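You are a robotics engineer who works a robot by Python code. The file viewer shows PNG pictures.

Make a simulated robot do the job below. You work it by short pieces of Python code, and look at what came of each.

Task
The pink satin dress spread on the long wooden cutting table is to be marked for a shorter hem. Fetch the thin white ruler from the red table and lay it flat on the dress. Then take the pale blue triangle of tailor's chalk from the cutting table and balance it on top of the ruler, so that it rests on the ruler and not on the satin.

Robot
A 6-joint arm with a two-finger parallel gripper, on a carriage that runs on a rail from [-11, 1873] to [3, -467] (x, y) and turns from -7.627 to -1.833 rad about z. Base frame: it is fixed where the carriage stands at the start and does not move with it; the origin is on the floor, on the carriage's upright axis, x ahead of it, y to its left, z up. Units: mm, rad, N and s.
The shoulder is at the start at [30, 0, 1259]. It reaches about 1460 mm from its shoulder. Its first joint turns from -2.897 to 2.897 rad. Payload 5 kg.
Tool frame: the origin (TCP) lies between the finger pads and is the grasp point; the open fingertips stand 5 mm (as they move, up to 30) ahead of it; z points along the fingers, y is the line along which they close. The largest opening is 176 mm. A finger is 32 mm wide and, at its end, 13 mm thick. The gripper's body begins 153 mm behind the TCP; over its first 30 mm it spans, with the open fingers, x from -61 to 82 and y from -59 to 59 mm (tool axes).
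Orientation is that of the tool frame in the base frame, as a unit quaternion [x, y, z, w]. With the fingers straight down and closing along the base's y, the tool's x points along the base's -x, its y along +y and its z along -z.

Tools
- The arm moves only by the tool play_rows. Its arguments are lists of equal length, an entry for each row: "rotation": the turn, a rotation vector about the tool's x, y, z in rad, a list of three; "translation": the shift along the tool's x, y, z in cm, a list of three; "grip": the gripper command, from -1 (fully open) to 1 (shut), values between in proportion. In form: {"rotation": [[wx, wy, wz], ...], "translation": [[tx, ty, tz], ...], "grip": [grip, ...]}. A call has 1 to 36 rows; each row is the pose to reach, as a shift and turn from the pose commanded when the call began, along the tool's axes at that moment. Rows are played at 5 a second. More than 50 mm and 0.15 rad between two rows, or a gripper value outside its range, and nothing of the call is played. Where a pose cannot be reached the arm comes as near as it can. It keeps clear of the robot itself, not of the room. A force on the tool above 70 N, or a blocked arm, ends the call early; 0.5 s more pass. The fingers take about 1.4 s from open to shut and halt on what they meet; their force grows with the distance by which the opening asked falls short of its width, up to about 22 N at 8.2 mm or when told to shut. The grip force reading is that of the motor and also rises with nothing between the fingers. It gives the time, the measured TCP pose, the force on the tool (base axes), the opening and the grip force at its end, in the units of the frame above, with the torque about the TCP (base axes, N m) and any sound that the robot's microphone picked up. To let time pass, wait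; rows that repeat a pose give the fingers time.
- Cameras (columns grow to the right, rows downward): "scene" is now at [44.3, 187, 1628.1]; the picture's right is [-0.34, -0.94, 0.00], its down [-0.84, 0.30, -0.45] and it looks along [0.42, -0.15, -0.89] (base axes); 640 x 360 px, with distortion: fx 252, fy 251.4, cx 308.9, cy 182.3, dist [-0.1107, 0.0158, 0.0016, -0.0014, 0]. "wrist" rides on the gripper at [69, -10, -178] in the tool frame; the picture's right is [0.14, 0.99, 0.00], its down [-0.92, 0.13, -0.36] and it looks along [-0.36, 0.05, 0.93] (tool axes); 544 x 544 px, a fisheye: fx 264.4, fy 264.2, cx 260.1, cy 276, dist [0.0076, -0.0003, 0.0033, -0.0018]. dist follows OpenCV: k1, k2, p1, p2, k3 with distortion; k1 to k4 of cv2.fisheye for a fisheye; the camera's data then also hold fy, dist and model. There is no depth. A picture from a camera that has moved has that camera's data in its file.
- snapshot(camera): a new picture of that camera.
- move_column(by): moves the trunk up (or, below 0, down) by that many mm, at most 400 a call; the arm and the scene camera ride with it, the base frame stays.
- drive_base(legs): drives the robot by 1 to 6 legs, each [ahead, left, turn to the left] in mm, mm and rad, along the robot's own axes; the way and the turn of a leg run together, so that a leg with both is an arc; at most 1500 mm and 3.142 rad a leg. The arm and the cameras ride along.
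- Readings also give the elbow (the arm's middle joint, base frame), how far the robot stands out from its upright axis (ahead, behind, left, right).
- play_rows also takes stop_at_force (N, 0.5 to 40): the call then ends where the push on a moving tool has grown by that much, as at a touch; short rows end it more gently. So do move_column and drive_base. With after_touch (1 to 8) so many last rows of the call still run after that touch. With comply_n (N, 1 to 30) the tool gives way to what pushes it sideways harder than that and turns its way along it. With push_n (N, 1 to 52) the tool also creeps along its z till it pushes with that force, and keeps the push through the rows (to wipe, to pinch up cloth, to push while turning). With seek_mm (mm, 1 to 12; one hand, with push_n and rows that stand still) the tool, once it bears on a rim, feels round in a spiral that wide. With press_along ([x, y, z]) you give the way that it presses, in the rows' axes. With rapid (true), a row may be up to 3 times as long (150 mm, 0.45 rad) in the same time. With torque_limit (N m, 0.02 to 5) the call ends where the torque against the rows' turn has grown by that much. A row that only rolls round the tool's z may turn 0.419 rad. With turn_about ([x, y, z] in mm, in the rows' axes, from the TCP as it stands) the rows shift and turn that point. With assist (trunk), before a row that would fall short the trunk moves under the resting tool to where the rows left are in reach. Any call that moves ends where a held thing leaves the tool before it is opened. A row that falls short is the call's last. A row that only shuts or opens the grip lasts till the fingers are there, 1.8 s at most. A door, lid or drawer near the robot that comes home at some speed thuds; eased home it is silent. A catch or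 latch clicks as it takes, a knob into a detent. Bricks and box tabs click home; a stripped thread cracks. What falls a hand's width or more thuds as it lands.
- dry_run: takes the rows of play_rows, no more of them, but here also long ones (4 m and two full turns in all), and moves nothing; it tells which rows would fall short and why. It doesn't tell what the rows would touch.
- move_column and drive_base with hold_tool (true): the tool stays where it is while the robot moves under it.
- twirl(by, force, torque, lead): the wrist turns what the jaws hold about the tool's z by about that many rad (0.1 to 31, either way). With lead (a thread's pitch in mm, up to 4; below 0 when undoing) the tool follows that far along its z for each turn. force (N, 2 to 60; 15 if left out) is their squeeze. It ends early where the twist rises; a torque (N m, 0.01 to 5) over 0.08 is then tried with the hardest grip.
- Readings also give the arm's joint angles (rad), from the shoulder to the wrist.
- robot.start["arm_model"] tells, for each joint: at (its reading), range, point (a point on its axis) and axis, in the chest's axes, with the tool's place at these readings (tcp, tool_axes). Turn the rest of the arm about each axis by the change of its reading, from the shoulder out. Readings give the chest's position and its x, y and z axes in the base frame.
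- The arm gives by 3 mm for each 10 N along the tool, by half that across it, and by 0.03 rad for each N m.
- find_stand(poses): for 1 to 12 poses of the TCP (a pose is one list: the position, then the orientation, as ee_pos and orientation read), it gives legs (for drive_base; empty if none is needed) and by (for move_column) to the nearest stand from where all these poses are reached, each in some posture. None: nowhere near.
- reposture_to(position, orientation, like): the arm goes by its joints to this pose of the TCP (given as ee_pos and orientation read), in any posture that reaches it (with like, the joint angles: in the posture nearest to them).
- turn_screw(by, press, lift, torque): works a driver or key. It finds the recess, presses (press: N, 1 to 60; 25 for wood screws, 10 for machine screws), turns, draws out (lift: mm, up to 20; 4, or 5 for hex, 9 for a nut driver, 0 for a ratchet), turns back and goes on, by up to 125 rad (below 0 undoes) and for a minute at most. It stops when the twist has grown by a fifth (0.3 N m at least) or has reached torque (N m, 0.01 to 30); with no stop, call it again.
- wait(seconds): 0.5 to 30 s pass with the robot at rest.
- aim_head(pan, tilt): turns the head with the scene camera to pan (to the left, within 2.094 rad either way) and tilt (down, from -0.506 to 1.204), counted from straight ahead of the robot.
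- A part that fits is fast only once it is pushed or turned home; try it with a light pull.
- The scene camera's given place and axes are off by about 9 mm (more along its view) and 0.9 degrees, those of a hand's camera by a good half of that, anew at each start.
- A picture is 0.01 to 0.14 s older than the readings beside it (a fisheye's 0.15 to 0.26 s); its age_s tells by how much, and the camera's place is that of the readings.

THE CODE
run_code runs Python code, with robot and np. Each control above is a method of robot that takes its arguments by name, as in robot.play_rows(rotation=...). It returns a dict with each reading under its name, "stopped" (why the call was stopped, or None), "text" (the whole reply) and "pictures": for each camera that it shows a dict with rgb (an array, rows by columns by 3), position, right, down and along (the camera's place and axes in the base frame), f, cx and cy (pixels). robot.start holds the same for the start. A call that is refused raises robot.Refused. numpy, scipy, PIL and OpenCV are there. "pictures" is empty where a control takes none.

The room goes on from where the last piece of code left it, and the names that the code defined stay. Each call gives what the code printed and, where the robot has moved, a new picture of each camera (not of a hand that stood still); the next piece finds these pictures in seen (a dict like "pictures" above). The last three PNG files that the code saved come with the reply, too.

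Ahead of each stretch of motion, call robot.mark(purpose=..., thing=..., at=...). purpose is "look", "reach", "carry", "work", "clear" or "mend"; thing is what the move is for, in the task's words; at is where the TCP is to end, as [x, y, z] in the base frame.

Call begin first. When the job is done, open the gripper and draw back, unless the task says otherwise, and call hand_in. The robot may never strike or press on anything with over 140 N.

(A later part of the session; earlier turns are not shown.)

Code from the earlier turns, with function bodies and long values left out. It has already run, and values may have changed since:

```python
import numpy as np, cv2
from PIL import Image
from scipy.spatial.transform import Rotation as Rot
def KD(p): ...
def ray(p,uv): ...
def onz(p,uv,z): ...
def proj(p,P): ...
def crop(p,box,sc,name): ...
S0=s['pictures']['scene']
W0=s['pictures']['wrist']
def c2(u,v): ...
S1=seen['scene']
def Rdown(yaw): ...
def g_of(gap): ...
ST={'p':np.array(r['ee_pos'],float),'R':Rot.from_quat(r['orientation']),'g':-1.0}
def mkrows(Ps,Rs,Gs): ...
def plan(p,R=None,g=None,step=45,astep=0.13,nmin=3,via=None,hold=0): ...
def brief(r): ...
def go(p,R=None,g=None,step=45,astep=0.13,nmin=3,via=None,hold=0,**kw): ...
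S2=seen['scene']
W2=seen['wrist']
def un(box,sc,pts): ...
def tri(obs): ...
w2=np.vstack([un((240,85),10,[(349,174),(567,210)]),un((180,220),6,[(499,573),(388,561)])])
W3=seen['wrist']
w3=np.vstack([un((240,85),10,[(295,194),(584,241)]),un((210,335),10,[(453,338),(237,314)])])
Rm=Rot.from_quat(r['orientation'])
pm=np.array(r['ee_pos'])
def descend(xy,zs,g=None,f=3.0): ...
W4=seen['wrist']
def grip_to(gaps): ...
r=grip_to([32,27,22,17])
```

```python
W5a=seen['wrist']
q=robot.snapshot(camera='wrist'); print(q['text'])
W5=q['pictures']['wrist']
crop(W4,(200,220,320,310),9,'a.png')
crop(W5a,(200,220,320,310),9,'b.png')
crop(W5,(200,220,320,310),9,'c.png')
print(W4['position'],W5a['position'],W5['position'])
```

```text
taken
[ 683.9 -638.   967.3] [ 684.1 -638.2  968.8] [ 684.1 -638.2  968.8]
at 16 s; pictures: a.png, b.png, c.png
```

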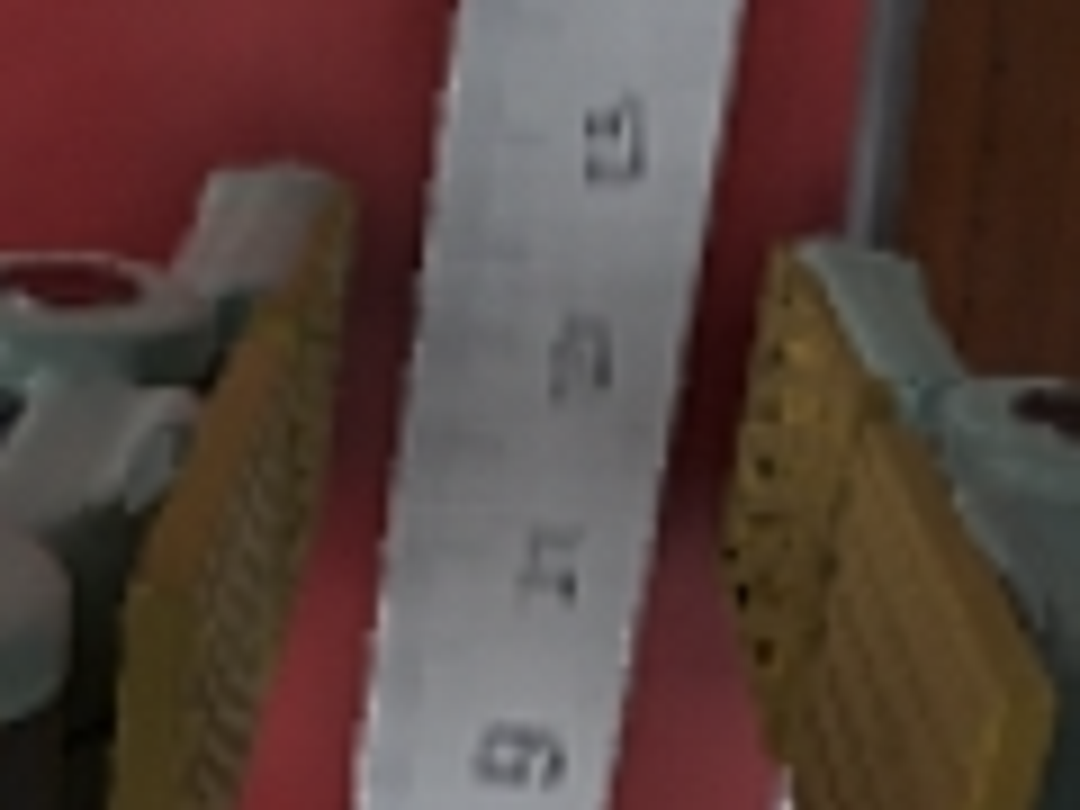

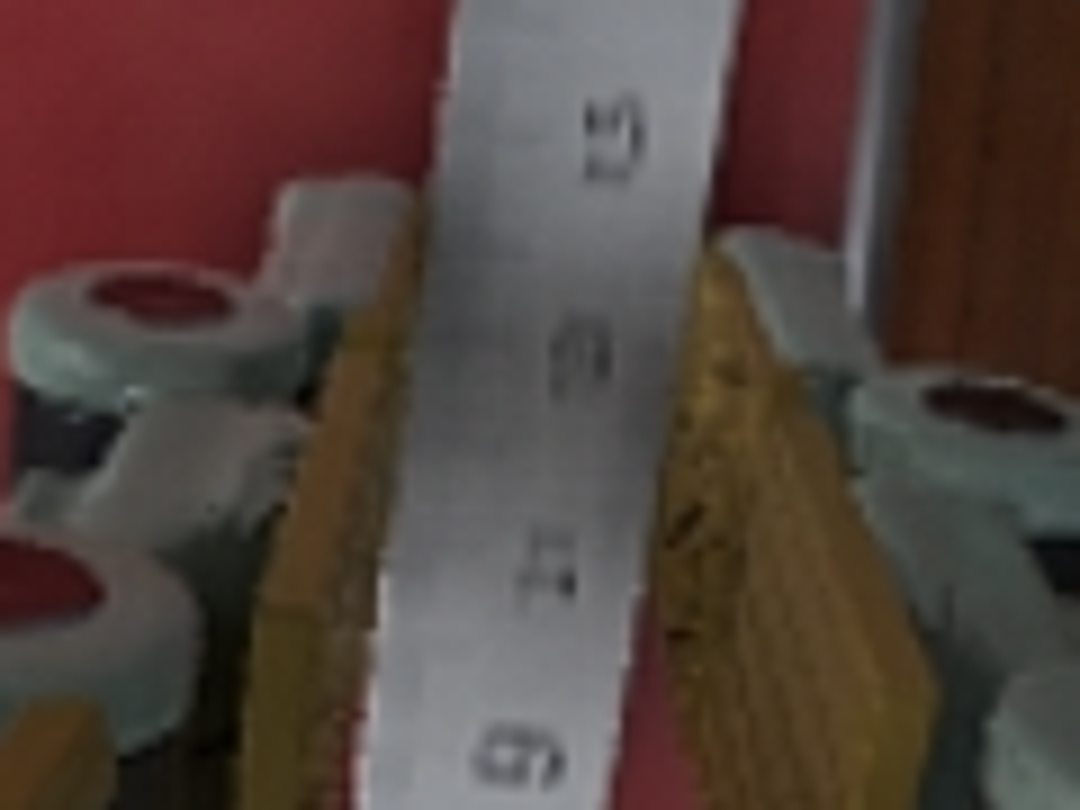

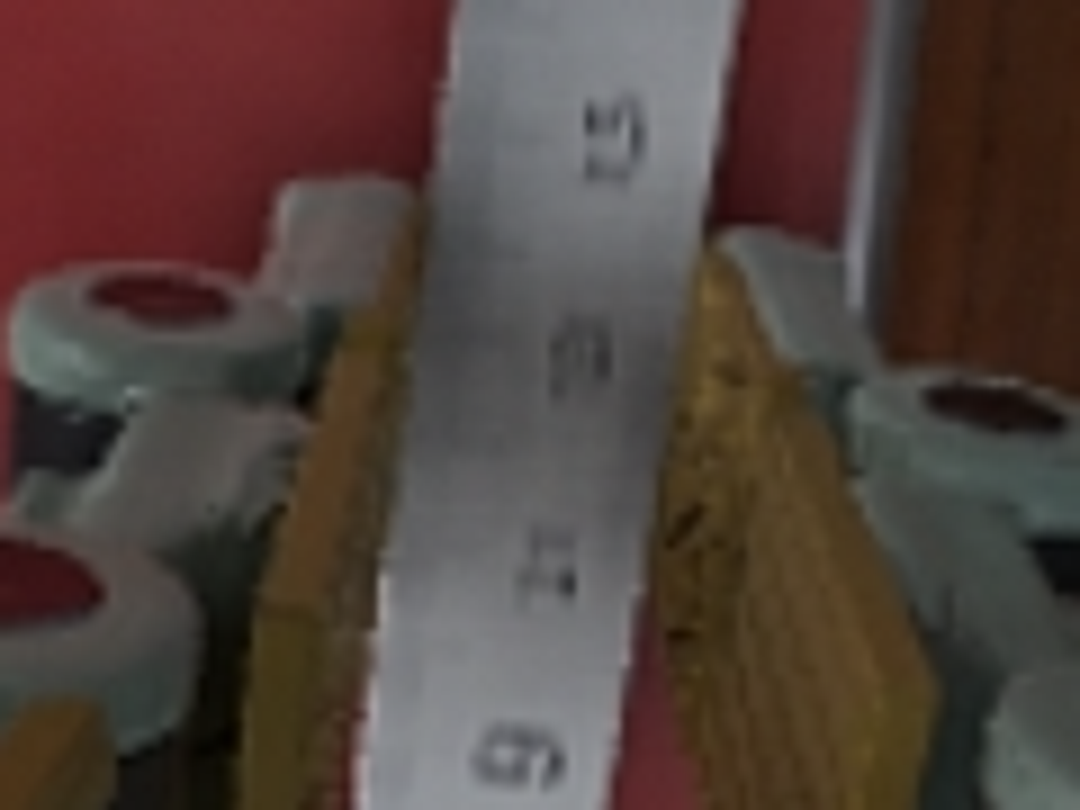

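```python
r=robot.wait(seconds=0.5); brief(r)
W5=robot.snapshot(camera='wrist')['pictures']['wrist']
crop(W5,(200,220,320,310),9,'c.png')
```

```text
clock: 16.5
ee_pos: [677.9, -568.6, 790.7]
orientation: [-0.683, 0.73, 0.0, -0.001]
contact_force: [-0.2, 0.3, 3.8]
mean force: [-0.41, 0.42, 3.56]
wrist_torque: [0.02, 0.0, 0.02]
finger_gap: 16.1
grasp_force: 0.1
joint angles: [0.719, 1.098, 0.0, 1.545, 0.0, 0.501, -2.224]
elbow: [478.1, -395.7, 1516.7]
robot x, y, heading: [-0.2, -2.5, -0.001]
at 16 s; pictures: scene, wrist, c.png
```

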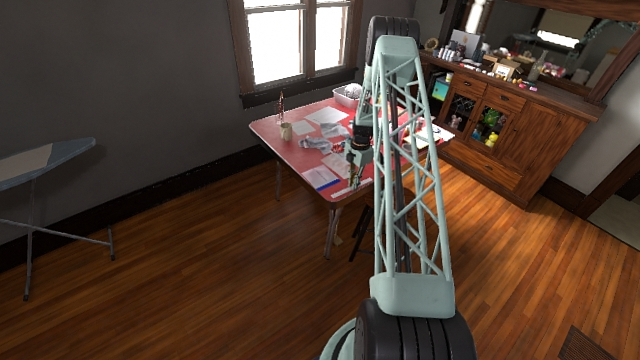

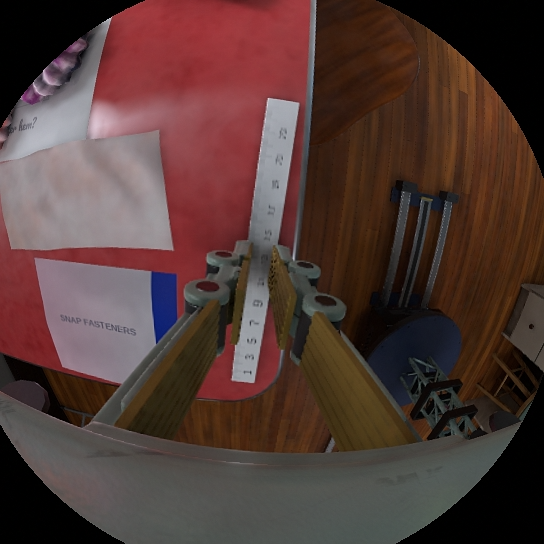

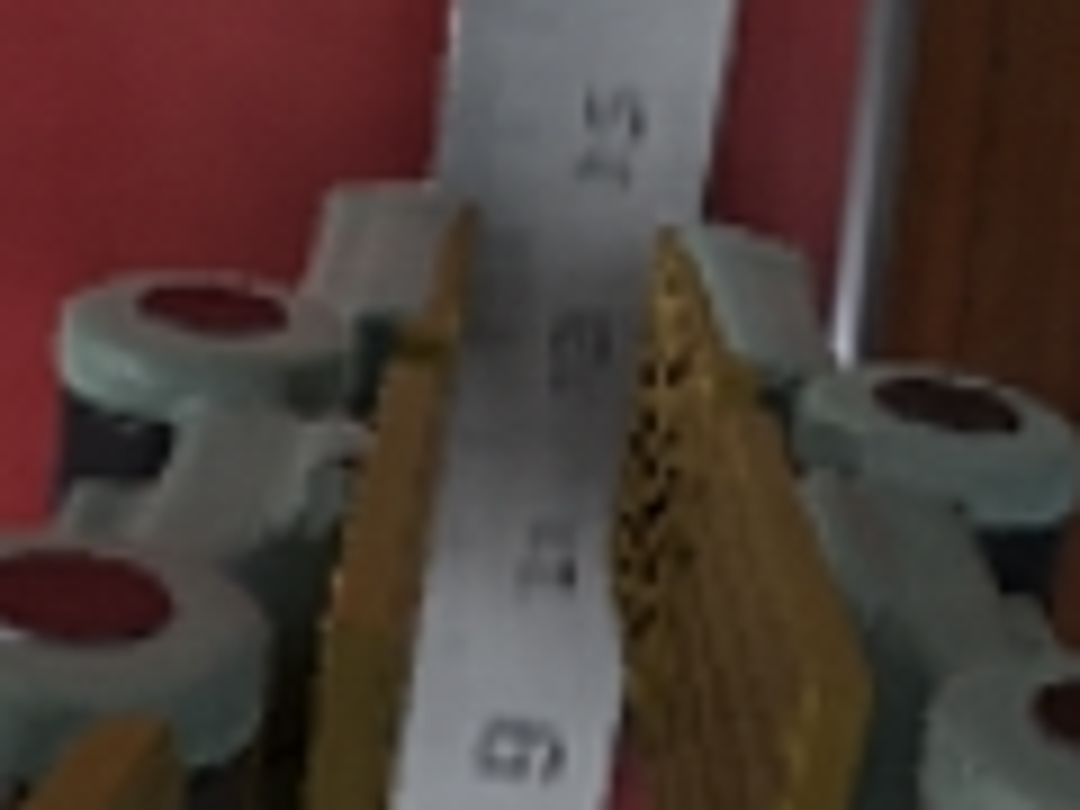

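```python
W5=seen['wrist']
# camera motion between W4 and W5 from table features
def track(A,B,pts,win=21):
    a=cv2.cvtColor(A['rgb'],cv2.COLOR_RGB2GRAY); b=cv2.cvtColor(B['rgb'],cv2.COLOR_RGB2GRAY)
    q,st,e=cv2.calcOpticalFlowPyrLK(a,b,np.float32(pts).reshape(-1,1,2),None,winSize=(win,win),maxLevel=1)
    return q.reshape(-1,2)
pts=np.array([(269,98),(300,102),(231,381),(253,383),(159,130),(172,250),(35,259),(10,248),(152,272),(284,133),(277,186),(248,370),(70,322),(95,328),(60,369),(45,88),(88,135)],float)
from scipy.optimize import least_squares
X=onz(W4,pts,760)
for B in (W5a,W5):
    qq=track(W4,B,pts)
    def res(v):
        c=dict(W4); R=Rot.from_rotvec(v[3:]); c['position']=W4['position']+v[:3]
        for k in ('right','down','along'): c[k]=R.apply(W4[k])
        return (proj(c,X)-qq).ravel()
    o=least_squares(res,np.zeros(6),x_scale=[1,1,1,.005,.005,.005]); print(o.x[:3],o.x[3:]*1000,np.abs(o.fun).mean())
ims=[cv2.resize(W['rgb'][225:325,130:400],None,fx=5,fy=5,interpolation=cv2.INTER_CUBIC) for W in (W2,W4,W5)]
Image.fromarray(np.clip(np.vstack(ims)*1.6,0,255).astype(np.uint8)).save('a.png')
Image.fromarray(np.clip(cv2.resize(W0['rgb'][220:380,0:510],None,fx=3,fy=3,interpolation=cv2.INTER_CUBIC)*1.8,0,255).astype(np.uint8)).save('b.png')
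Image.fromarray(np.clip(cv2.resize(W5['rgb'][300:420,170:320],None,fx=8,fy=8,interpolation=cv2.INTER_CUBIC)*1.6,0,255).astype(np.uint8)).save('c.png')
```

```text
[-0.396  0.729  0.173] [-2.68  -0.886 -1.52 ] 0.11931101781413514
[-0.602  1.15   1.875] [-4.408 -0.639 -2.585] 0.22831169274548516
at 16 s; pictures: a.png, b.png, c.png
```

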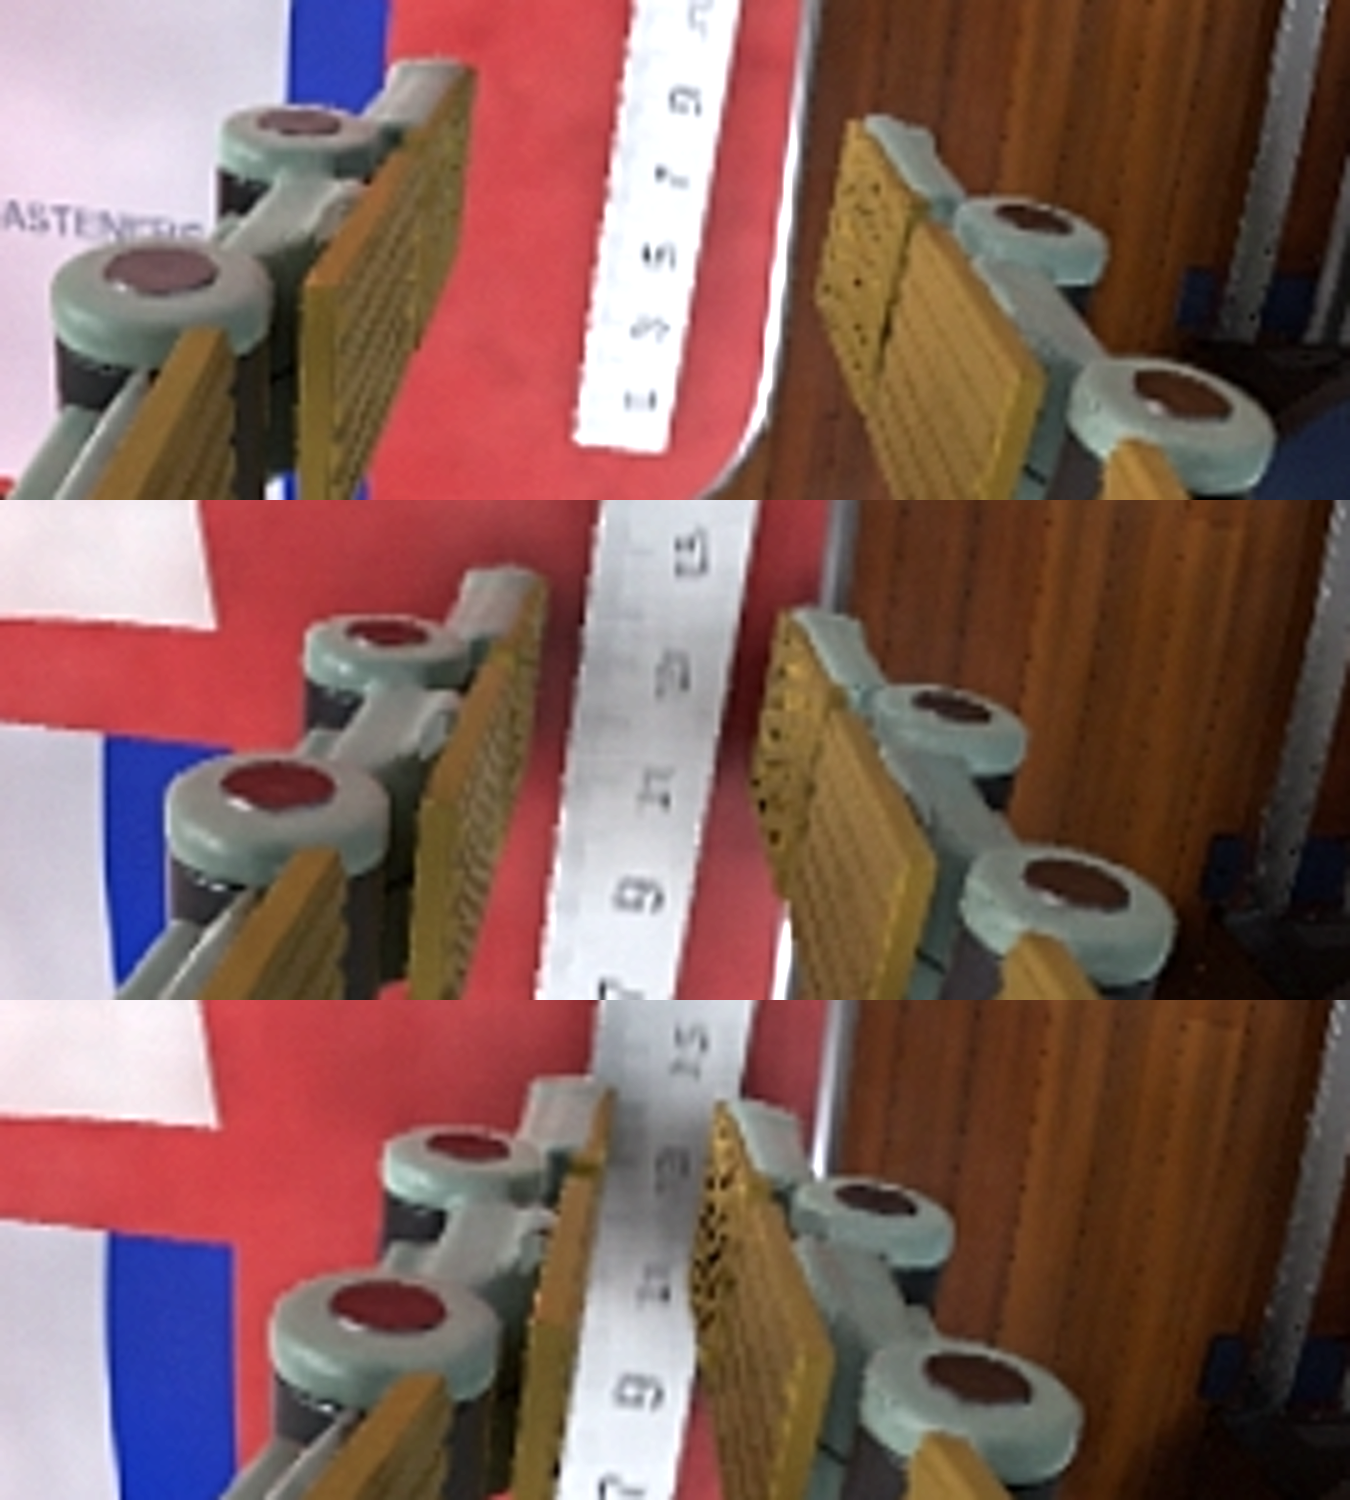

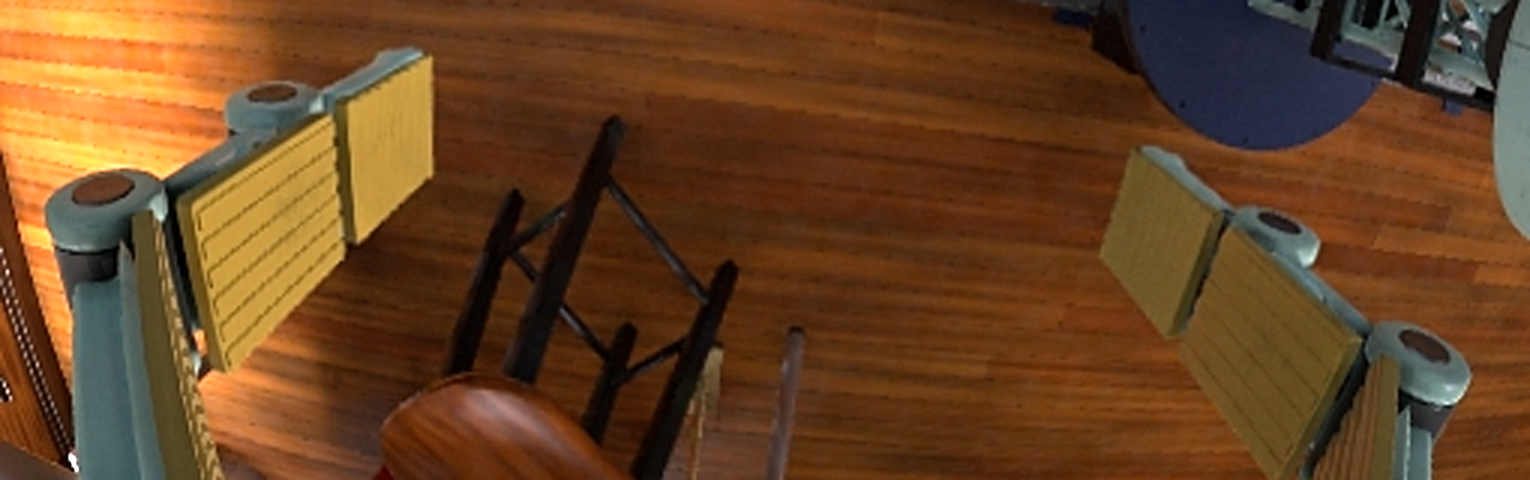

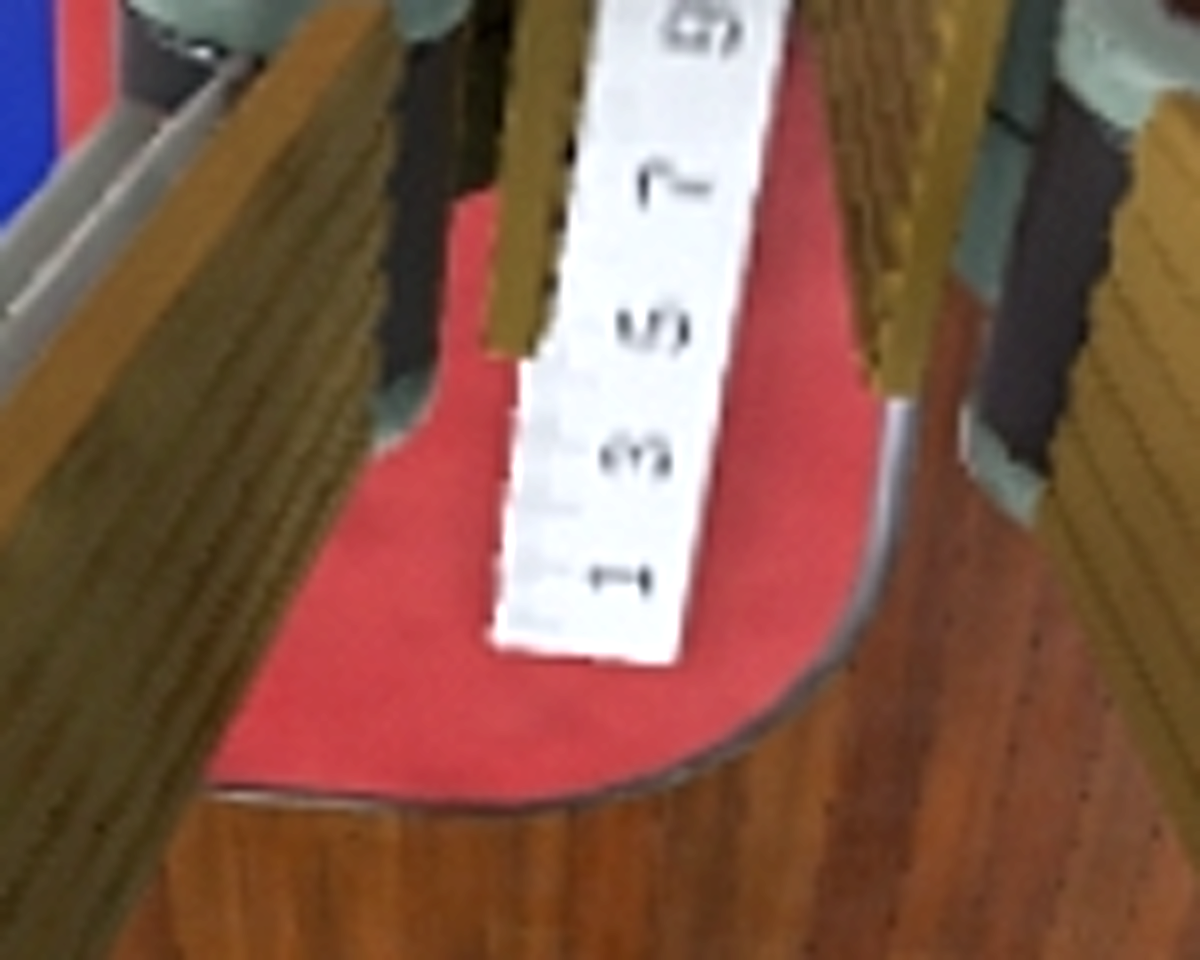

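```python
robot.mark(purpose="mend",thing="thin white ruler",at=[679.5,-569,788])
p=ST['p'].copy()
dz=[2.5,2.5,2.5,0.5,-1.0,-1.6,-1.6]
gp=[17,33,33,33,33,33,33]
rows=mkrows([p+[0,0,d] for d in dz],[ST['R']]*len(dz),[g_of(x) for x in gp])
r=robot.play_rows(**rows); brief(r); ST.update(p=p+[0,0,dz[-1]],g=g_of(33))
```

```text
clock: 18.1
ee_pos: [679.0, -568.1, 789.5]
orientation: [-0.683, 0.73, 0.0, -0.001]
contact_force: [-0.9, 0.1, 3.8]
wrist_torque: [-0.01, -0.01, 0.04]
finger_gap: 32.9
grasp_force: 0.1
joint angles: [0.719, 1.1, 0.0, 1.545, 0.0, 0.499, -2.224]
elbow: [479.3, -395.1, 1514.1]
joints allow a turn about the tool's z of: [5.236, -0.698]
robot x, y, heading: [-0.2, -2.5, -0.001]
at 18 s; pictures: scene, wrist
```

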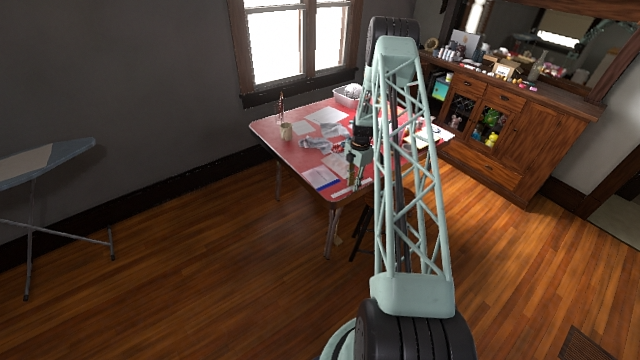

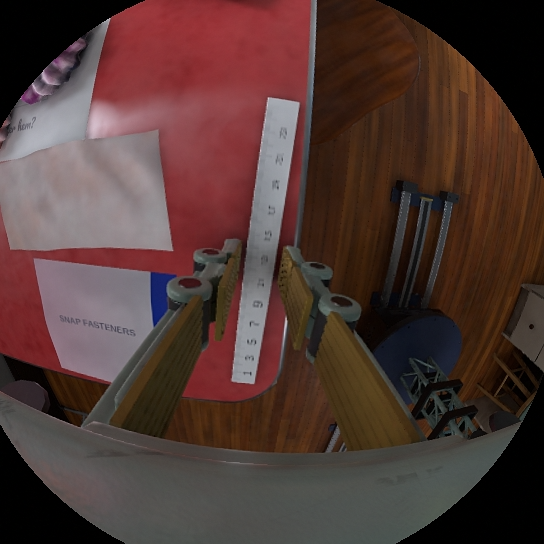

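```python
W6=seen['wrist']
r=grip_to([29.8,26.6,23.4,23.4,23.4])
W7=r['pictures']['wrist']
crop(W7,(200,220,320,310),9,'c.png')
def cammove(A,B,pts,z):
    X=onz(A,pts,z); qq=track(A,B,pts)
    def res(v):
        c=dict(A); R=Rot.from_rotvec(v[3:]); c['position']=A['position']+v[:3]
        for k in ('right','down','along'): c[k]=R.apply(A[k])
        return (proj(c,X)-qq).ravel()
    o=least_squares(res,np.zeros(6),x_scale=[1,1,1,.005,.005,.005]); print(o.x[:3],o.x[3:]*1000,np.abs(o.fun).mean())
cammove(W4,W6,pts,760); cammove(W4,W7,pts,760)
```

```text
clock: 19.9
ee_pos: [679.0, -568.1, 789.0]
orientation: [-0.683, 0.73, 0.0, -0.001]
contact_force: [-1.1, 0.1, 3.1]
mean force: [-0.27, 0.2, 2.72]
wrist_torque: [0.04, -0.02, -0.02]
finger_gap: 24.4
grasp_force: 1.5
joint angles: [0.719, 1.1, 0.0, 1.545, 0.0, 0.497, -2.224]
elbow: [479.3, -395.1, 1514.1]
joints allow a turn about the tool's z of: [5.236, -0.698]
robot x, y, heading: [-0.2, -2.5, -0.001]
Traceback (most recent call last):
  File "code17", line 4, in <module>
    W7=r['pictures']['wrist']
       ~~~~~~~~~~~~~^^^^^^^^^
KeyError: 'wrist'
at 20 s; pictures: scene, wrist
```

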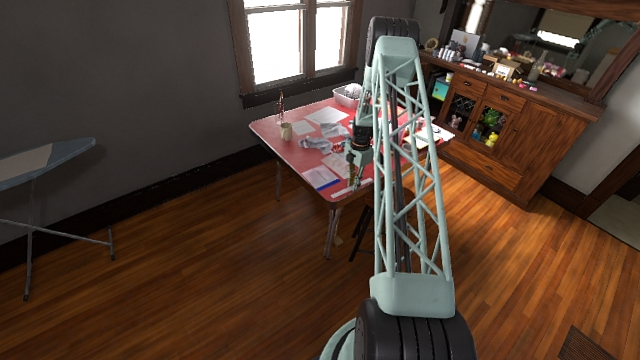

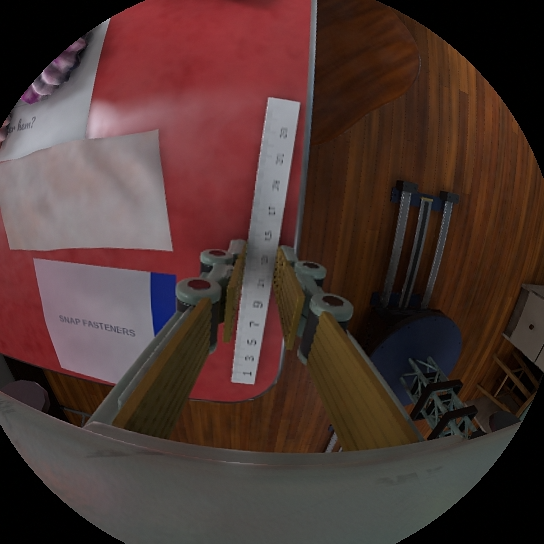

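```python
W7=seen['wrist']
robot.mark(purpose="carry",thing="thin white ruler",at=[679.5,-569,805])
r=go(ST['p']+[0,0,18],step=5)
```

```text
clock: 21.3
ee_pos: [678.5, -568.0, 805.4]
orientation: [-0.683, 0.73, 0.0, -0.001]
contact_force: [0.6, -0.3, 0.3]
wrist_torque: [0.03, -0.04, 0.0]
finger_gap: 24.4
grasp_force: 1.3
joint angles: [0.719, 1.079, 0.0, 1.553, 0.0, 0.51, -2.224]
elbow: [476.3, -389.7, 1525.9]
joints allow a turn about the tool's z of: [5.236, -0.698]
robot x, y, heading: [-0.2, -2.5, -0.001]
at 21 s; pictures: scene, wrist
```

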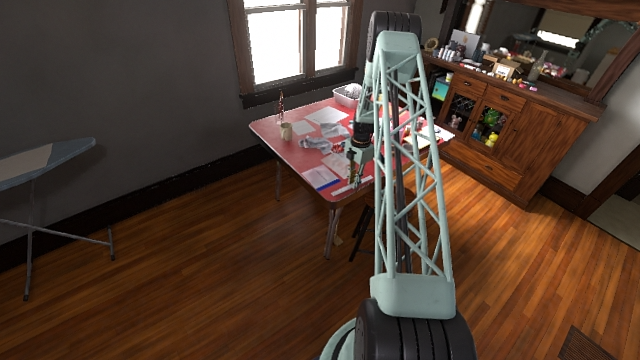

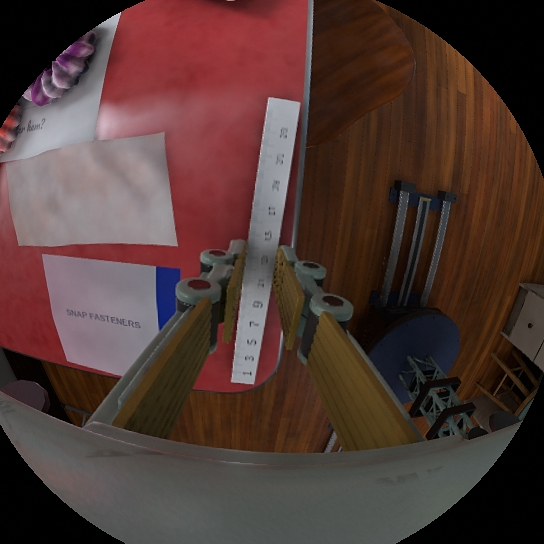

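```python
W8=seen['wrist']
def ruler_pose(W,ref=None):
    # track marks inside the ruler and fit a rigid motion in the camera's frame
    ref=W7 if ref is None else ref
    P=np.array([(284,133),(280,159),(276,186),(272,211),(258,304),(254,323),(251,341),(250,357),(247,372)],float)
    a=cv2.GaussianBlur(ref['rgb'][...,1].astype(np.float32),(0,0),0.7); b=cv2.GaussianBlur(W['rgb'][...,1].astype(np.float32),(0,0),0.7)
    out=[]
    for (u,v,sg) in ((284,100,1),(242,382,-1)):
        e=[]
        for im in (a,b):
            prof=im[v-7:v+8,u-6:u+7].mean(1); d=np.abs(np.diff(prof))**2; e.append((d*np.arange(len(d))).sum()/d.sum())
        out.append(e[1]-e[0])
    return np.array(out)
print(ruler_pose(W8))
r=robot.wait(seconds=3); brief(r)
W9=robot.snapshot(camera='wrist')['pictures']['wrist']
print(ruler_pose(W9))
Q=Rdown(np.pi/2).as_quat().tolist()
print(robot.find_stand(poses=[[-220,2650,880]+Q,[-220,2650,1030]+Q,[-12,2757,880]+Q,[332,2323,880]+Q]))
```

```text
[-0.053 -0.003]
clock: 24.3
ee_pos: [680.0, -569.4, 806.4]
orientation: [-0.683, 0.73, 0.0, -0.001]
contact_force: [-0.2, -0.2, -0.5]
mean force: [0.18, -0.01, -0.12]
wrist_torque: [0.01, -0.03, -0.02]
finger_gap: 24.4
grasp_force: 1.5
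joint angles: [0.719, 1.077, 0.0, 1.553, 0.0, 0.511, -2.224]
elbow: [476.3, -389.7, 1525.9]
robot x, y, heading: [-0.2, -2.5, -0.001]
[-0.052  0.001]
{'stopped': None, 'text': 'legs: None\nby: None', 'legs': None, 'by': None, 'pictures': {}}
at 24 s; pictures: scene, wrist
```

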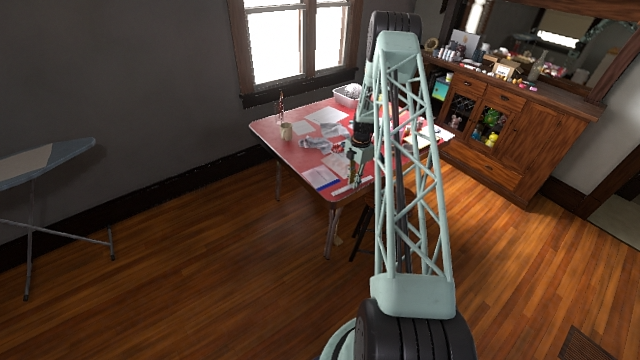

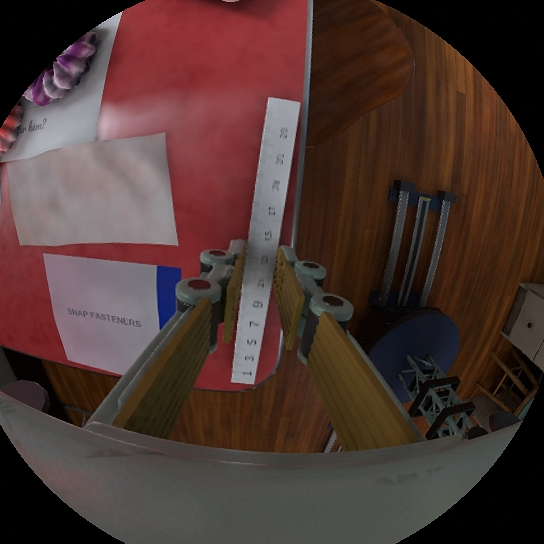

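```python
print('board feet',onz(S0,[(93,156),(165,133)],0),onz(S1,[(543,273)],0))
print('board tip',tri([(S0,(152,12),1),(S2,(95,141),1)]))
for z in (800,900): print(z,onz(S0,[(152,14),(100,42),(0,72)],z),onz(S1,[(600,168),(640,205)],z))
print('wall corner',onz(S1,[(432,209),(556,224)],0))
rows,_=plan([760,0,1040],Rdown(0),None,step=35,astep=0.1,via=[700,-560,1020])
print(len(rows['grip']),robot.dry_run(**rows)['text'])
```

```text
board feet [[1651.091 1525.662    0.   ]
 [1651.885  891.055    0.   ]] [[1612.466 1495.908    0.   ]]
board tip (array([1945.704,  589.631,  806.066]), [3.6, 3.6])
800 [[1924.833  588.992  800.   ]
 [1758.945  915.067  800.   ]
 [1777.583 1555.045  800.   ]] [[1728.483 1831.617  800.   ]
 [1710.199 1464.997  800.   ]]
900 [[1697.742  540.448  900.   ]
 [1551.887  827.147  900.   ]
 [1568.274 1389.842  900.   ]] [[1523.659 1654.298  900.   ]
 [1507.495 1330.214  900.   ]]
wall corner [[ 811.784 2074.742    0.   ]
 [2037.09  2070.326    0.   ]]
34 every row is in reach
at 24 s; pictures: scene, wrist
```

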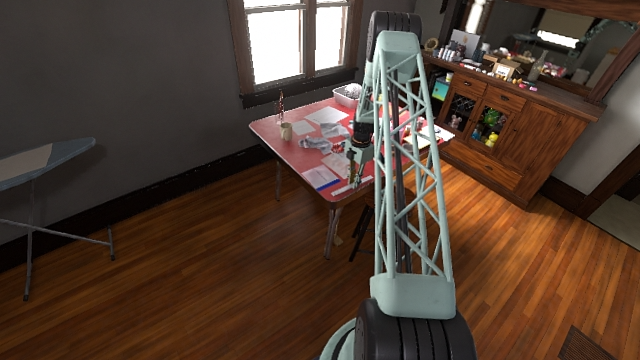

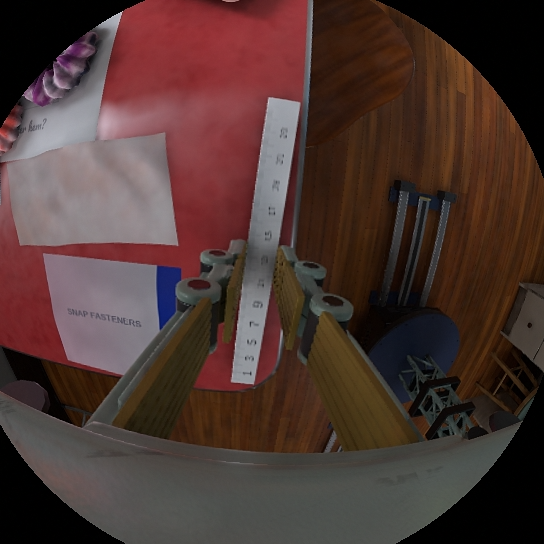

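```python
robot.mark(purpose="carry",thing="thin white ruler",at=[-220,2650,885])
r=go([760,-120,1040],Rdown(0),None,step=38,astep=0.11,via=[700,-560,1000])
print(ruler_pose(robot.snapshot(camera='wrist')['pictures']['wrist']))
if not r['stopped'] and r['finger_gap']>23.8:
    r=robot.drive_base(legs=[[0,0,1.578],[1000,0,0]]); brief(r)
    print(r['stopped'])
    r=robot.aim_head(pan=0.0,tilt=0.75)
```

```text
clock: 29.7
ee_pos: [759.5, -118.5, 1040.1]
orientation: [-0.002, 1.0, 0.001, 0.0]
contact_force: [0.4, 0.2, -0.8]
wrist_torque: [-0.01, 0.03, 0.01]
finger_gap: 24.4
grasp_force: 2.0
joint angles: [0.162, 0.672, 0.0, 1.88, 0.003, 0.588, -0.169]
elbow: [461.3, -68.9, 1737.9]
joints allow a turn about the tool's z of: [3.142, -2.793]
robot x, y, heading: [-0.2, -2.5, -0.001]
[0.02  0.096]
clock: 44.0
ee_pos: [99.3, 1762.0, 1039.6]
orientation: [0.712, -0.702, -0.001, 0.0]
contact_force: [-0.6, 0.0, -0.1]
wrist_torque: [0.05, 0.01, 0.03]
finger_gap: 24.4
grasp_force: 1.4
joint angles: [0.162, 0.674, 0.0, 1.878, 0.0, 0.592, -0.159]
elbow: [56.5, 1465.0, 1737.4]
robot x, y, heading: [-7.9, 1001.1, 1.588]
None
at 45 s; pictures: scene, wrist
```

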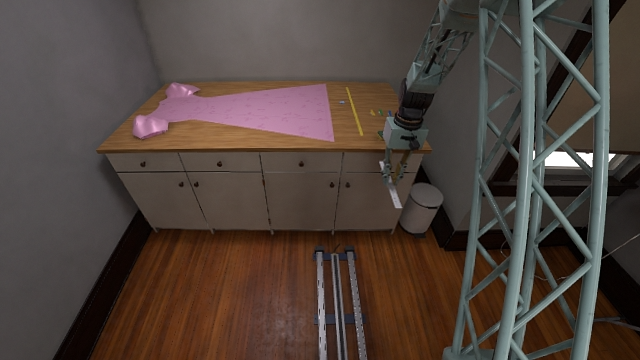

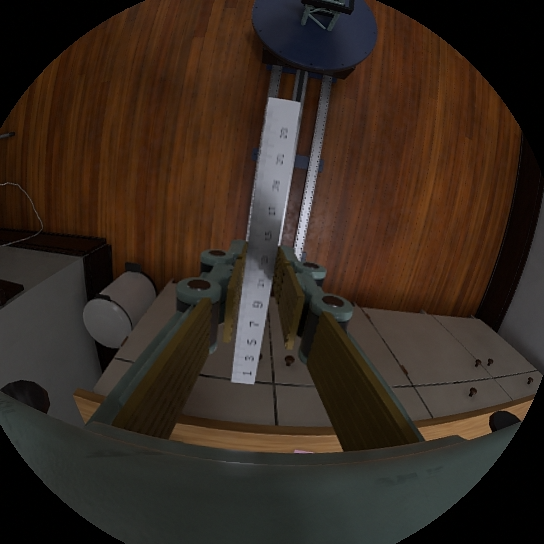

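```python
S10=seen['scene']; W10=seen['wrist']
print(ruler_pose(W10))
crop(S10,(290,70,440,170),8,'a.png')
s1=un((170,50),5,[(874,275),(889,124),(934,178),(66,250),(976,270),(970,139)])
s10=[(333.5,141),(326,84.5),(342,101.5),(97,150.5),(362,135),(346.5,87)]
for a,b in zip(s1,s10): print(tri([(S1,a,1),(S10,b,1)]))
print(onz(S10,[(156,232),(393,234)],0))
for z in (850,880,900): print(z,onz(S10,[(97,150.5),(432,149)],z),onz(W10,[(75,399),(300,436)],z))
```

```text
[-0.097 -0.085]
(array([ -98.57 , 2277.458,  850.4  ]), [4.1, 4.1])
(array([-116.478, 3043.641,  877.283]), [8.1, 8.1])
(array([ -12.267, 2766.782,  860.757]), [9.2, 9.2])
(array([-1555.386,  2240.15 ,   820.505]), [3.1, 3.1])
(array([  69.022, 2332.272,  855.162]), [8.6, 8.6])
(array([  54.306, 3069.693,  849.686]), [6.3, 6.3])
[[-1494.923  2223.006     0.   ]
 [  439.155  2245.055     0.   ]]
850 [[-1502.744  2196.12    850.   ]
 [  464.122  2221.312   850.   ]] [[ 511.004 2244.511  850.   ]
 [ -64.333 2219.795  850.   ]]
880 [[-1454.95   2154.239   880.   ]
 [  438.798  2178.494   880.   ]] [[ 478.529 2199.591  880.   ]
 [ -49.981 2176.887  880.   ]]
900 [[-1423.088  2126.317   900.   ]
 [  421.915  2149.948   900.   ]] [[ 456.88  2169.645  900.   ]
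 [ -40.413 2148.282  900.   ]]
at 45 s; pictures: a.png
```

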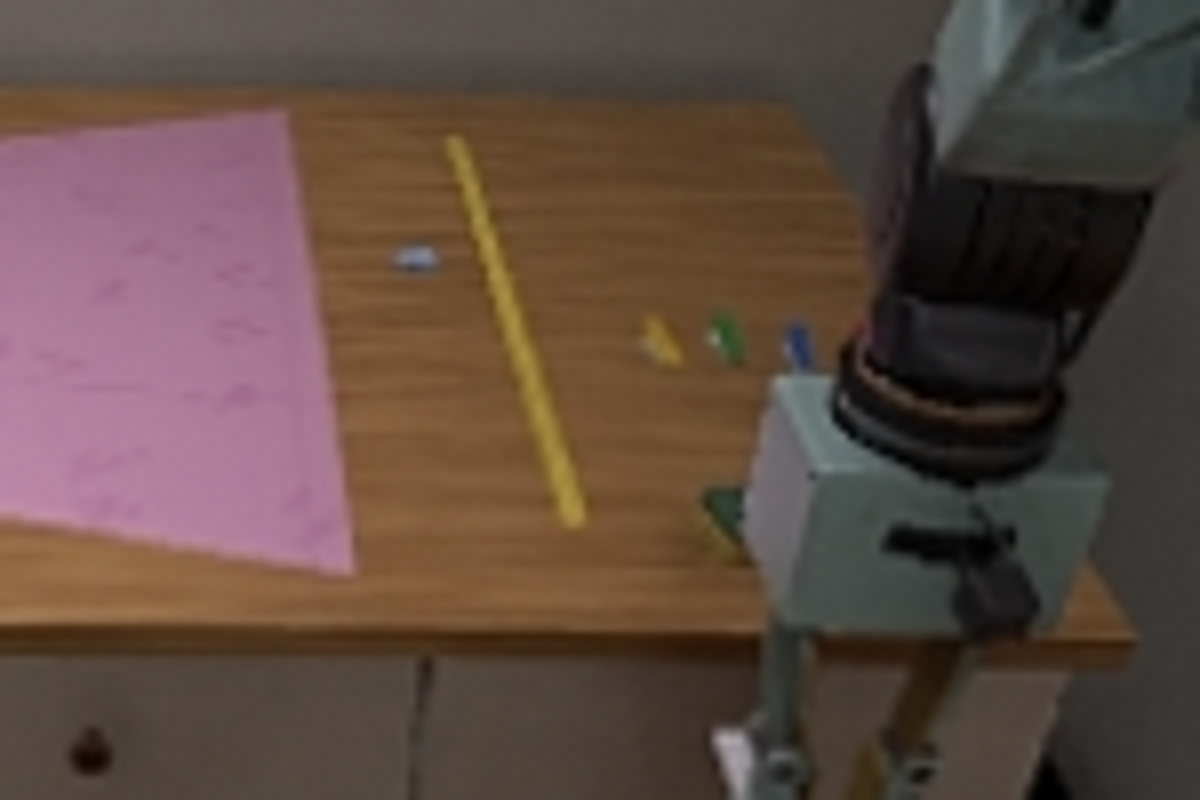

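```python
robot.mark(purpose="carry",thing="thin white ruler",at=[-220,2650,885])
r=robot.drive_base(legs=[[820,-9,0]]); brief(r); print(r['stopped'])
```

```text
clock: 55.1
ee_pos: [98.3, 2579.9, 1041.9]
orientation: [0.711, -0.704, 0.0, 0.001]
contact_force: [-0.3, 0.1, -0.2]
wrist_torque: [0.02, 0.02, 0.02]
finger_gap: 24.4
grasp_force: 1.8
joint angles: [0.162, 0.672, 0.0, 1.878, 0.0, 0.59, -0.159]
elbow: [54.3, 2283.0, 1742.1]
robot x, y, heading: [-9.3, 1818.4, 1.585]
None
at 55 s; pictures: scene, wrist
```

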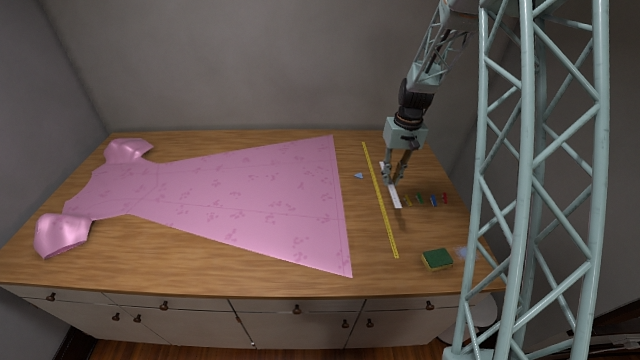

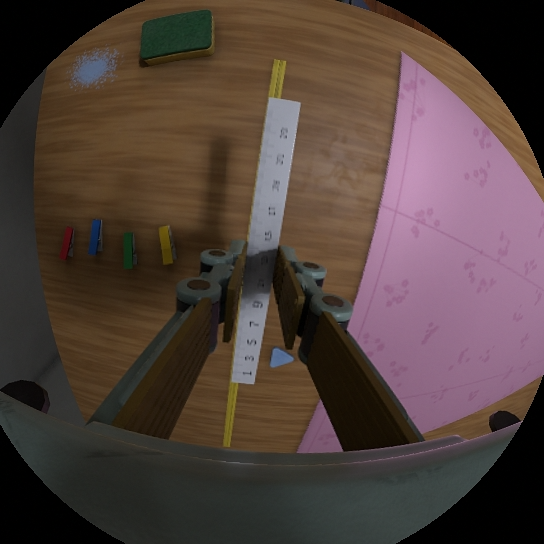

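```python
S11=seen['scene']; W11=seen['wrist']
ST.update(p=np.array(r['ee_pos'],float),R=Rot.from_quat(r['orientation']))
crop(W11,(257,335,307,380),16,'a.png')
crop(S11,(335,155,385,195),16,'b.png')
print(tri([(W11,(402,51),1),(S11,(352,277),1)]))
print(tri([(W11,(280,357.5),1),(S11,(359,175.5),1)]))
print(tri([(W11,(280,60),1),(S11,(396,257),1)]))
for z in (850,860): print(onz(W11,[(402,51),(381,204),(348,330),(298,451),(280,357.5),(540,277)],z))
```

```text
(array([ -73.992, 2270.656,  864.821]), [10.0, 10.0])
(array([  20.637, 2827.901,  822.181]), [5.2, 5.2])
(array([  95.532, 2346.562,  865.68 ]), [12.9, 12.9])
[[ -72.167 2256.104  850.   ]
 [ -72.521 2512.99   850.   ]
 [ -76.932 2728.734  850.   ]
 [ -78.85  3111.326  850.   ]
 [  29.669 2800.096  850.   ]
 [-596.119 2553.36   850.   ]]
[[ -67.241 2263.008  860.   ]
 [ -67.586 2512.917  860.   ]
 [ -71.877 2722.802  860.   ]
 [ -73.742 3095.003  860.   ]
 [  31.829 2792.225  860.   ]
 [-576.963 2552.191  860.   ]]
at 55 s; pictures: a.png, b.png
```

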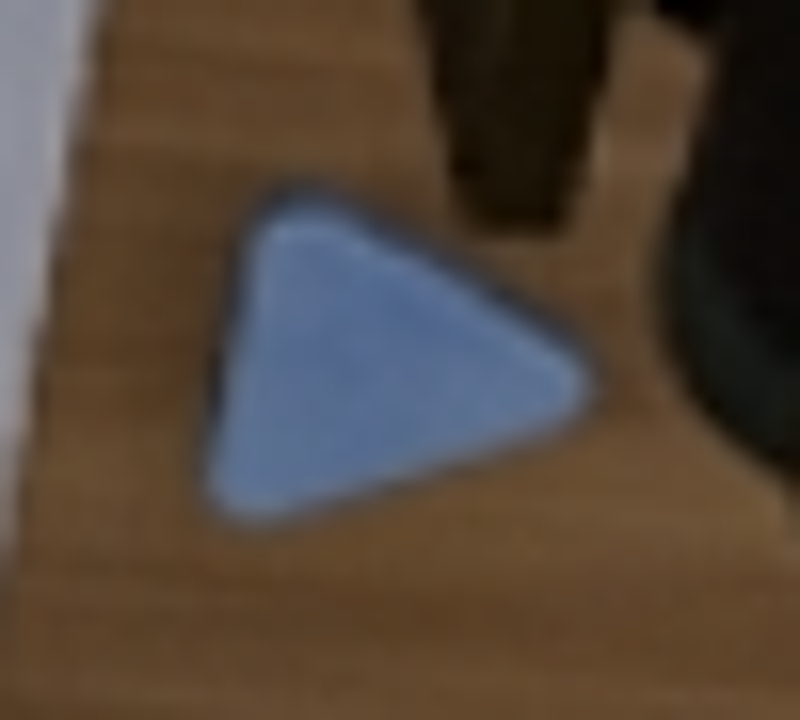

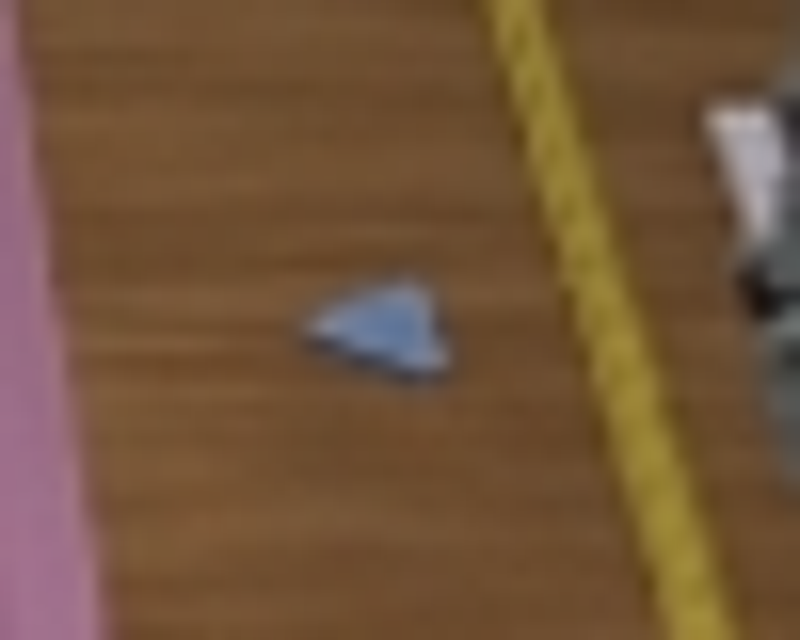

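```python
robot.mark(purpose="carry",thing="thin white ruler",at=[-200,2680,885])
r=go([-200,2680,930],Rdown(np.pi/2+0.008),None,step=38,via=[-180,2675,1030])
```

```text
clock: 59.0
ee_pos: [-199.7, 2682.5, 928.0]
orientation: [0.711, -0.704, 0.0, 0.001]
contact_force: [0.3, 0.7, -0.7]
wrist_torque: [0.06, 0.05, -0.02]
finger_gap: 24.4
grasp_force: 1.9
joint angles: [-0.209, 0.916, 0.0, 1.606, 0.0, 0.62, 0.213]
elbow: [-132.2, 2381.3, 1617.8]
joints allow a turn about the tool's z of: [2.793, -3.142]
robot x, y, heading: [-8.3, 1821.9, 1.584]
at 59 s; pictures: scene, wrist
```

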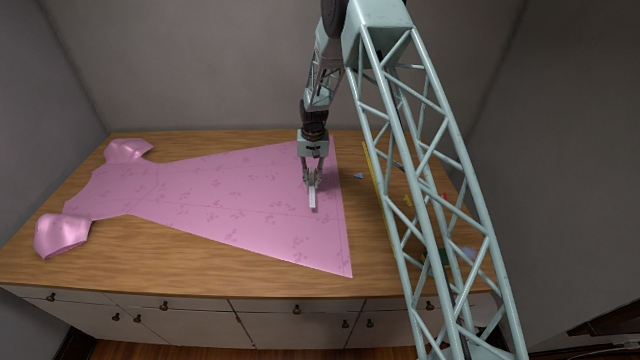

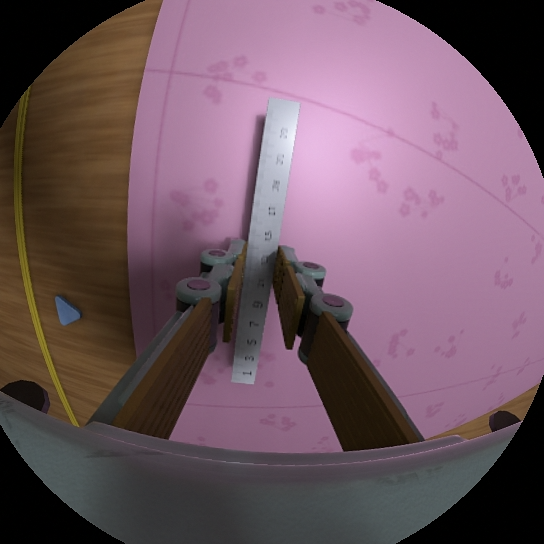

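```python
S12=seen['scene']; W12=seen['wrist']
print(ruler_pose(W12))
print(tri([(W11,(280,357.5),1),(W12,(66,311),1)]))
print(tri([(W11,(391,208),1),(W12,(171,71),1)]))
def ortho(p,x0,x1,y0,y1,z,sc):
    xs=np.arange(x0,x1,1/sc); ys=np.arange(y1,y0,-1/sc)
    X,Y=np.meshgrid(xs,ys); P=np.stack([X,Y,np.full_like(X,z)],-1).reshape(-1,3)
    uv=proj(p,P).reshape(X.shape+(2,)).astype(np.float32)
    return cv2.remap(p['rgb'],uv[...,0],uv[...,1],cv2.INTER_CUBIC)
for z in (845,850,855,860,865,870):
    A=ortho(W11,-330,-215,2480,2640,z,1)[...,1].astype(np.float32); B=ortho(W12,-350,-195,2460,2660,z,1)[...,1].astype(np.float32)
    hp=lambda a: cv2.GaussianBlur(a,(0,0),1.5)-cv2.GaussianBlur(a,(0,0),8)
    m=cv2.matchTemplate(hp(B),hp(A),cv2.TM_CCOEFF_NORMED); print(z,m.max(),np.array(np.unravel_index(m.argmax(),m.shape))-20)
Image.fromarray(np.hstack([ortho(W11,-400,120,2400,2950,858,1.3),ortho(W12,-400,120,2400,2950,858,1.3)])).save('a.png')
```

```text
[-0.398 -0.179]
(array([  33.814, 2785.309,  869.344]), [0.3, 0.3])
(array([ -86.74 , 2513.907,  858.48 ]), [1.1, 1.1])
845 0.54124516 [ 7 12]
850 0.5701059 [5 7]
855 0.7073718 [4 4]
860 0.76748186 [2 0]
865 0.90150476 [ 0 -3]
870 0.9479398 [-2 -6]
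at 59 s; pictures: a.png
```

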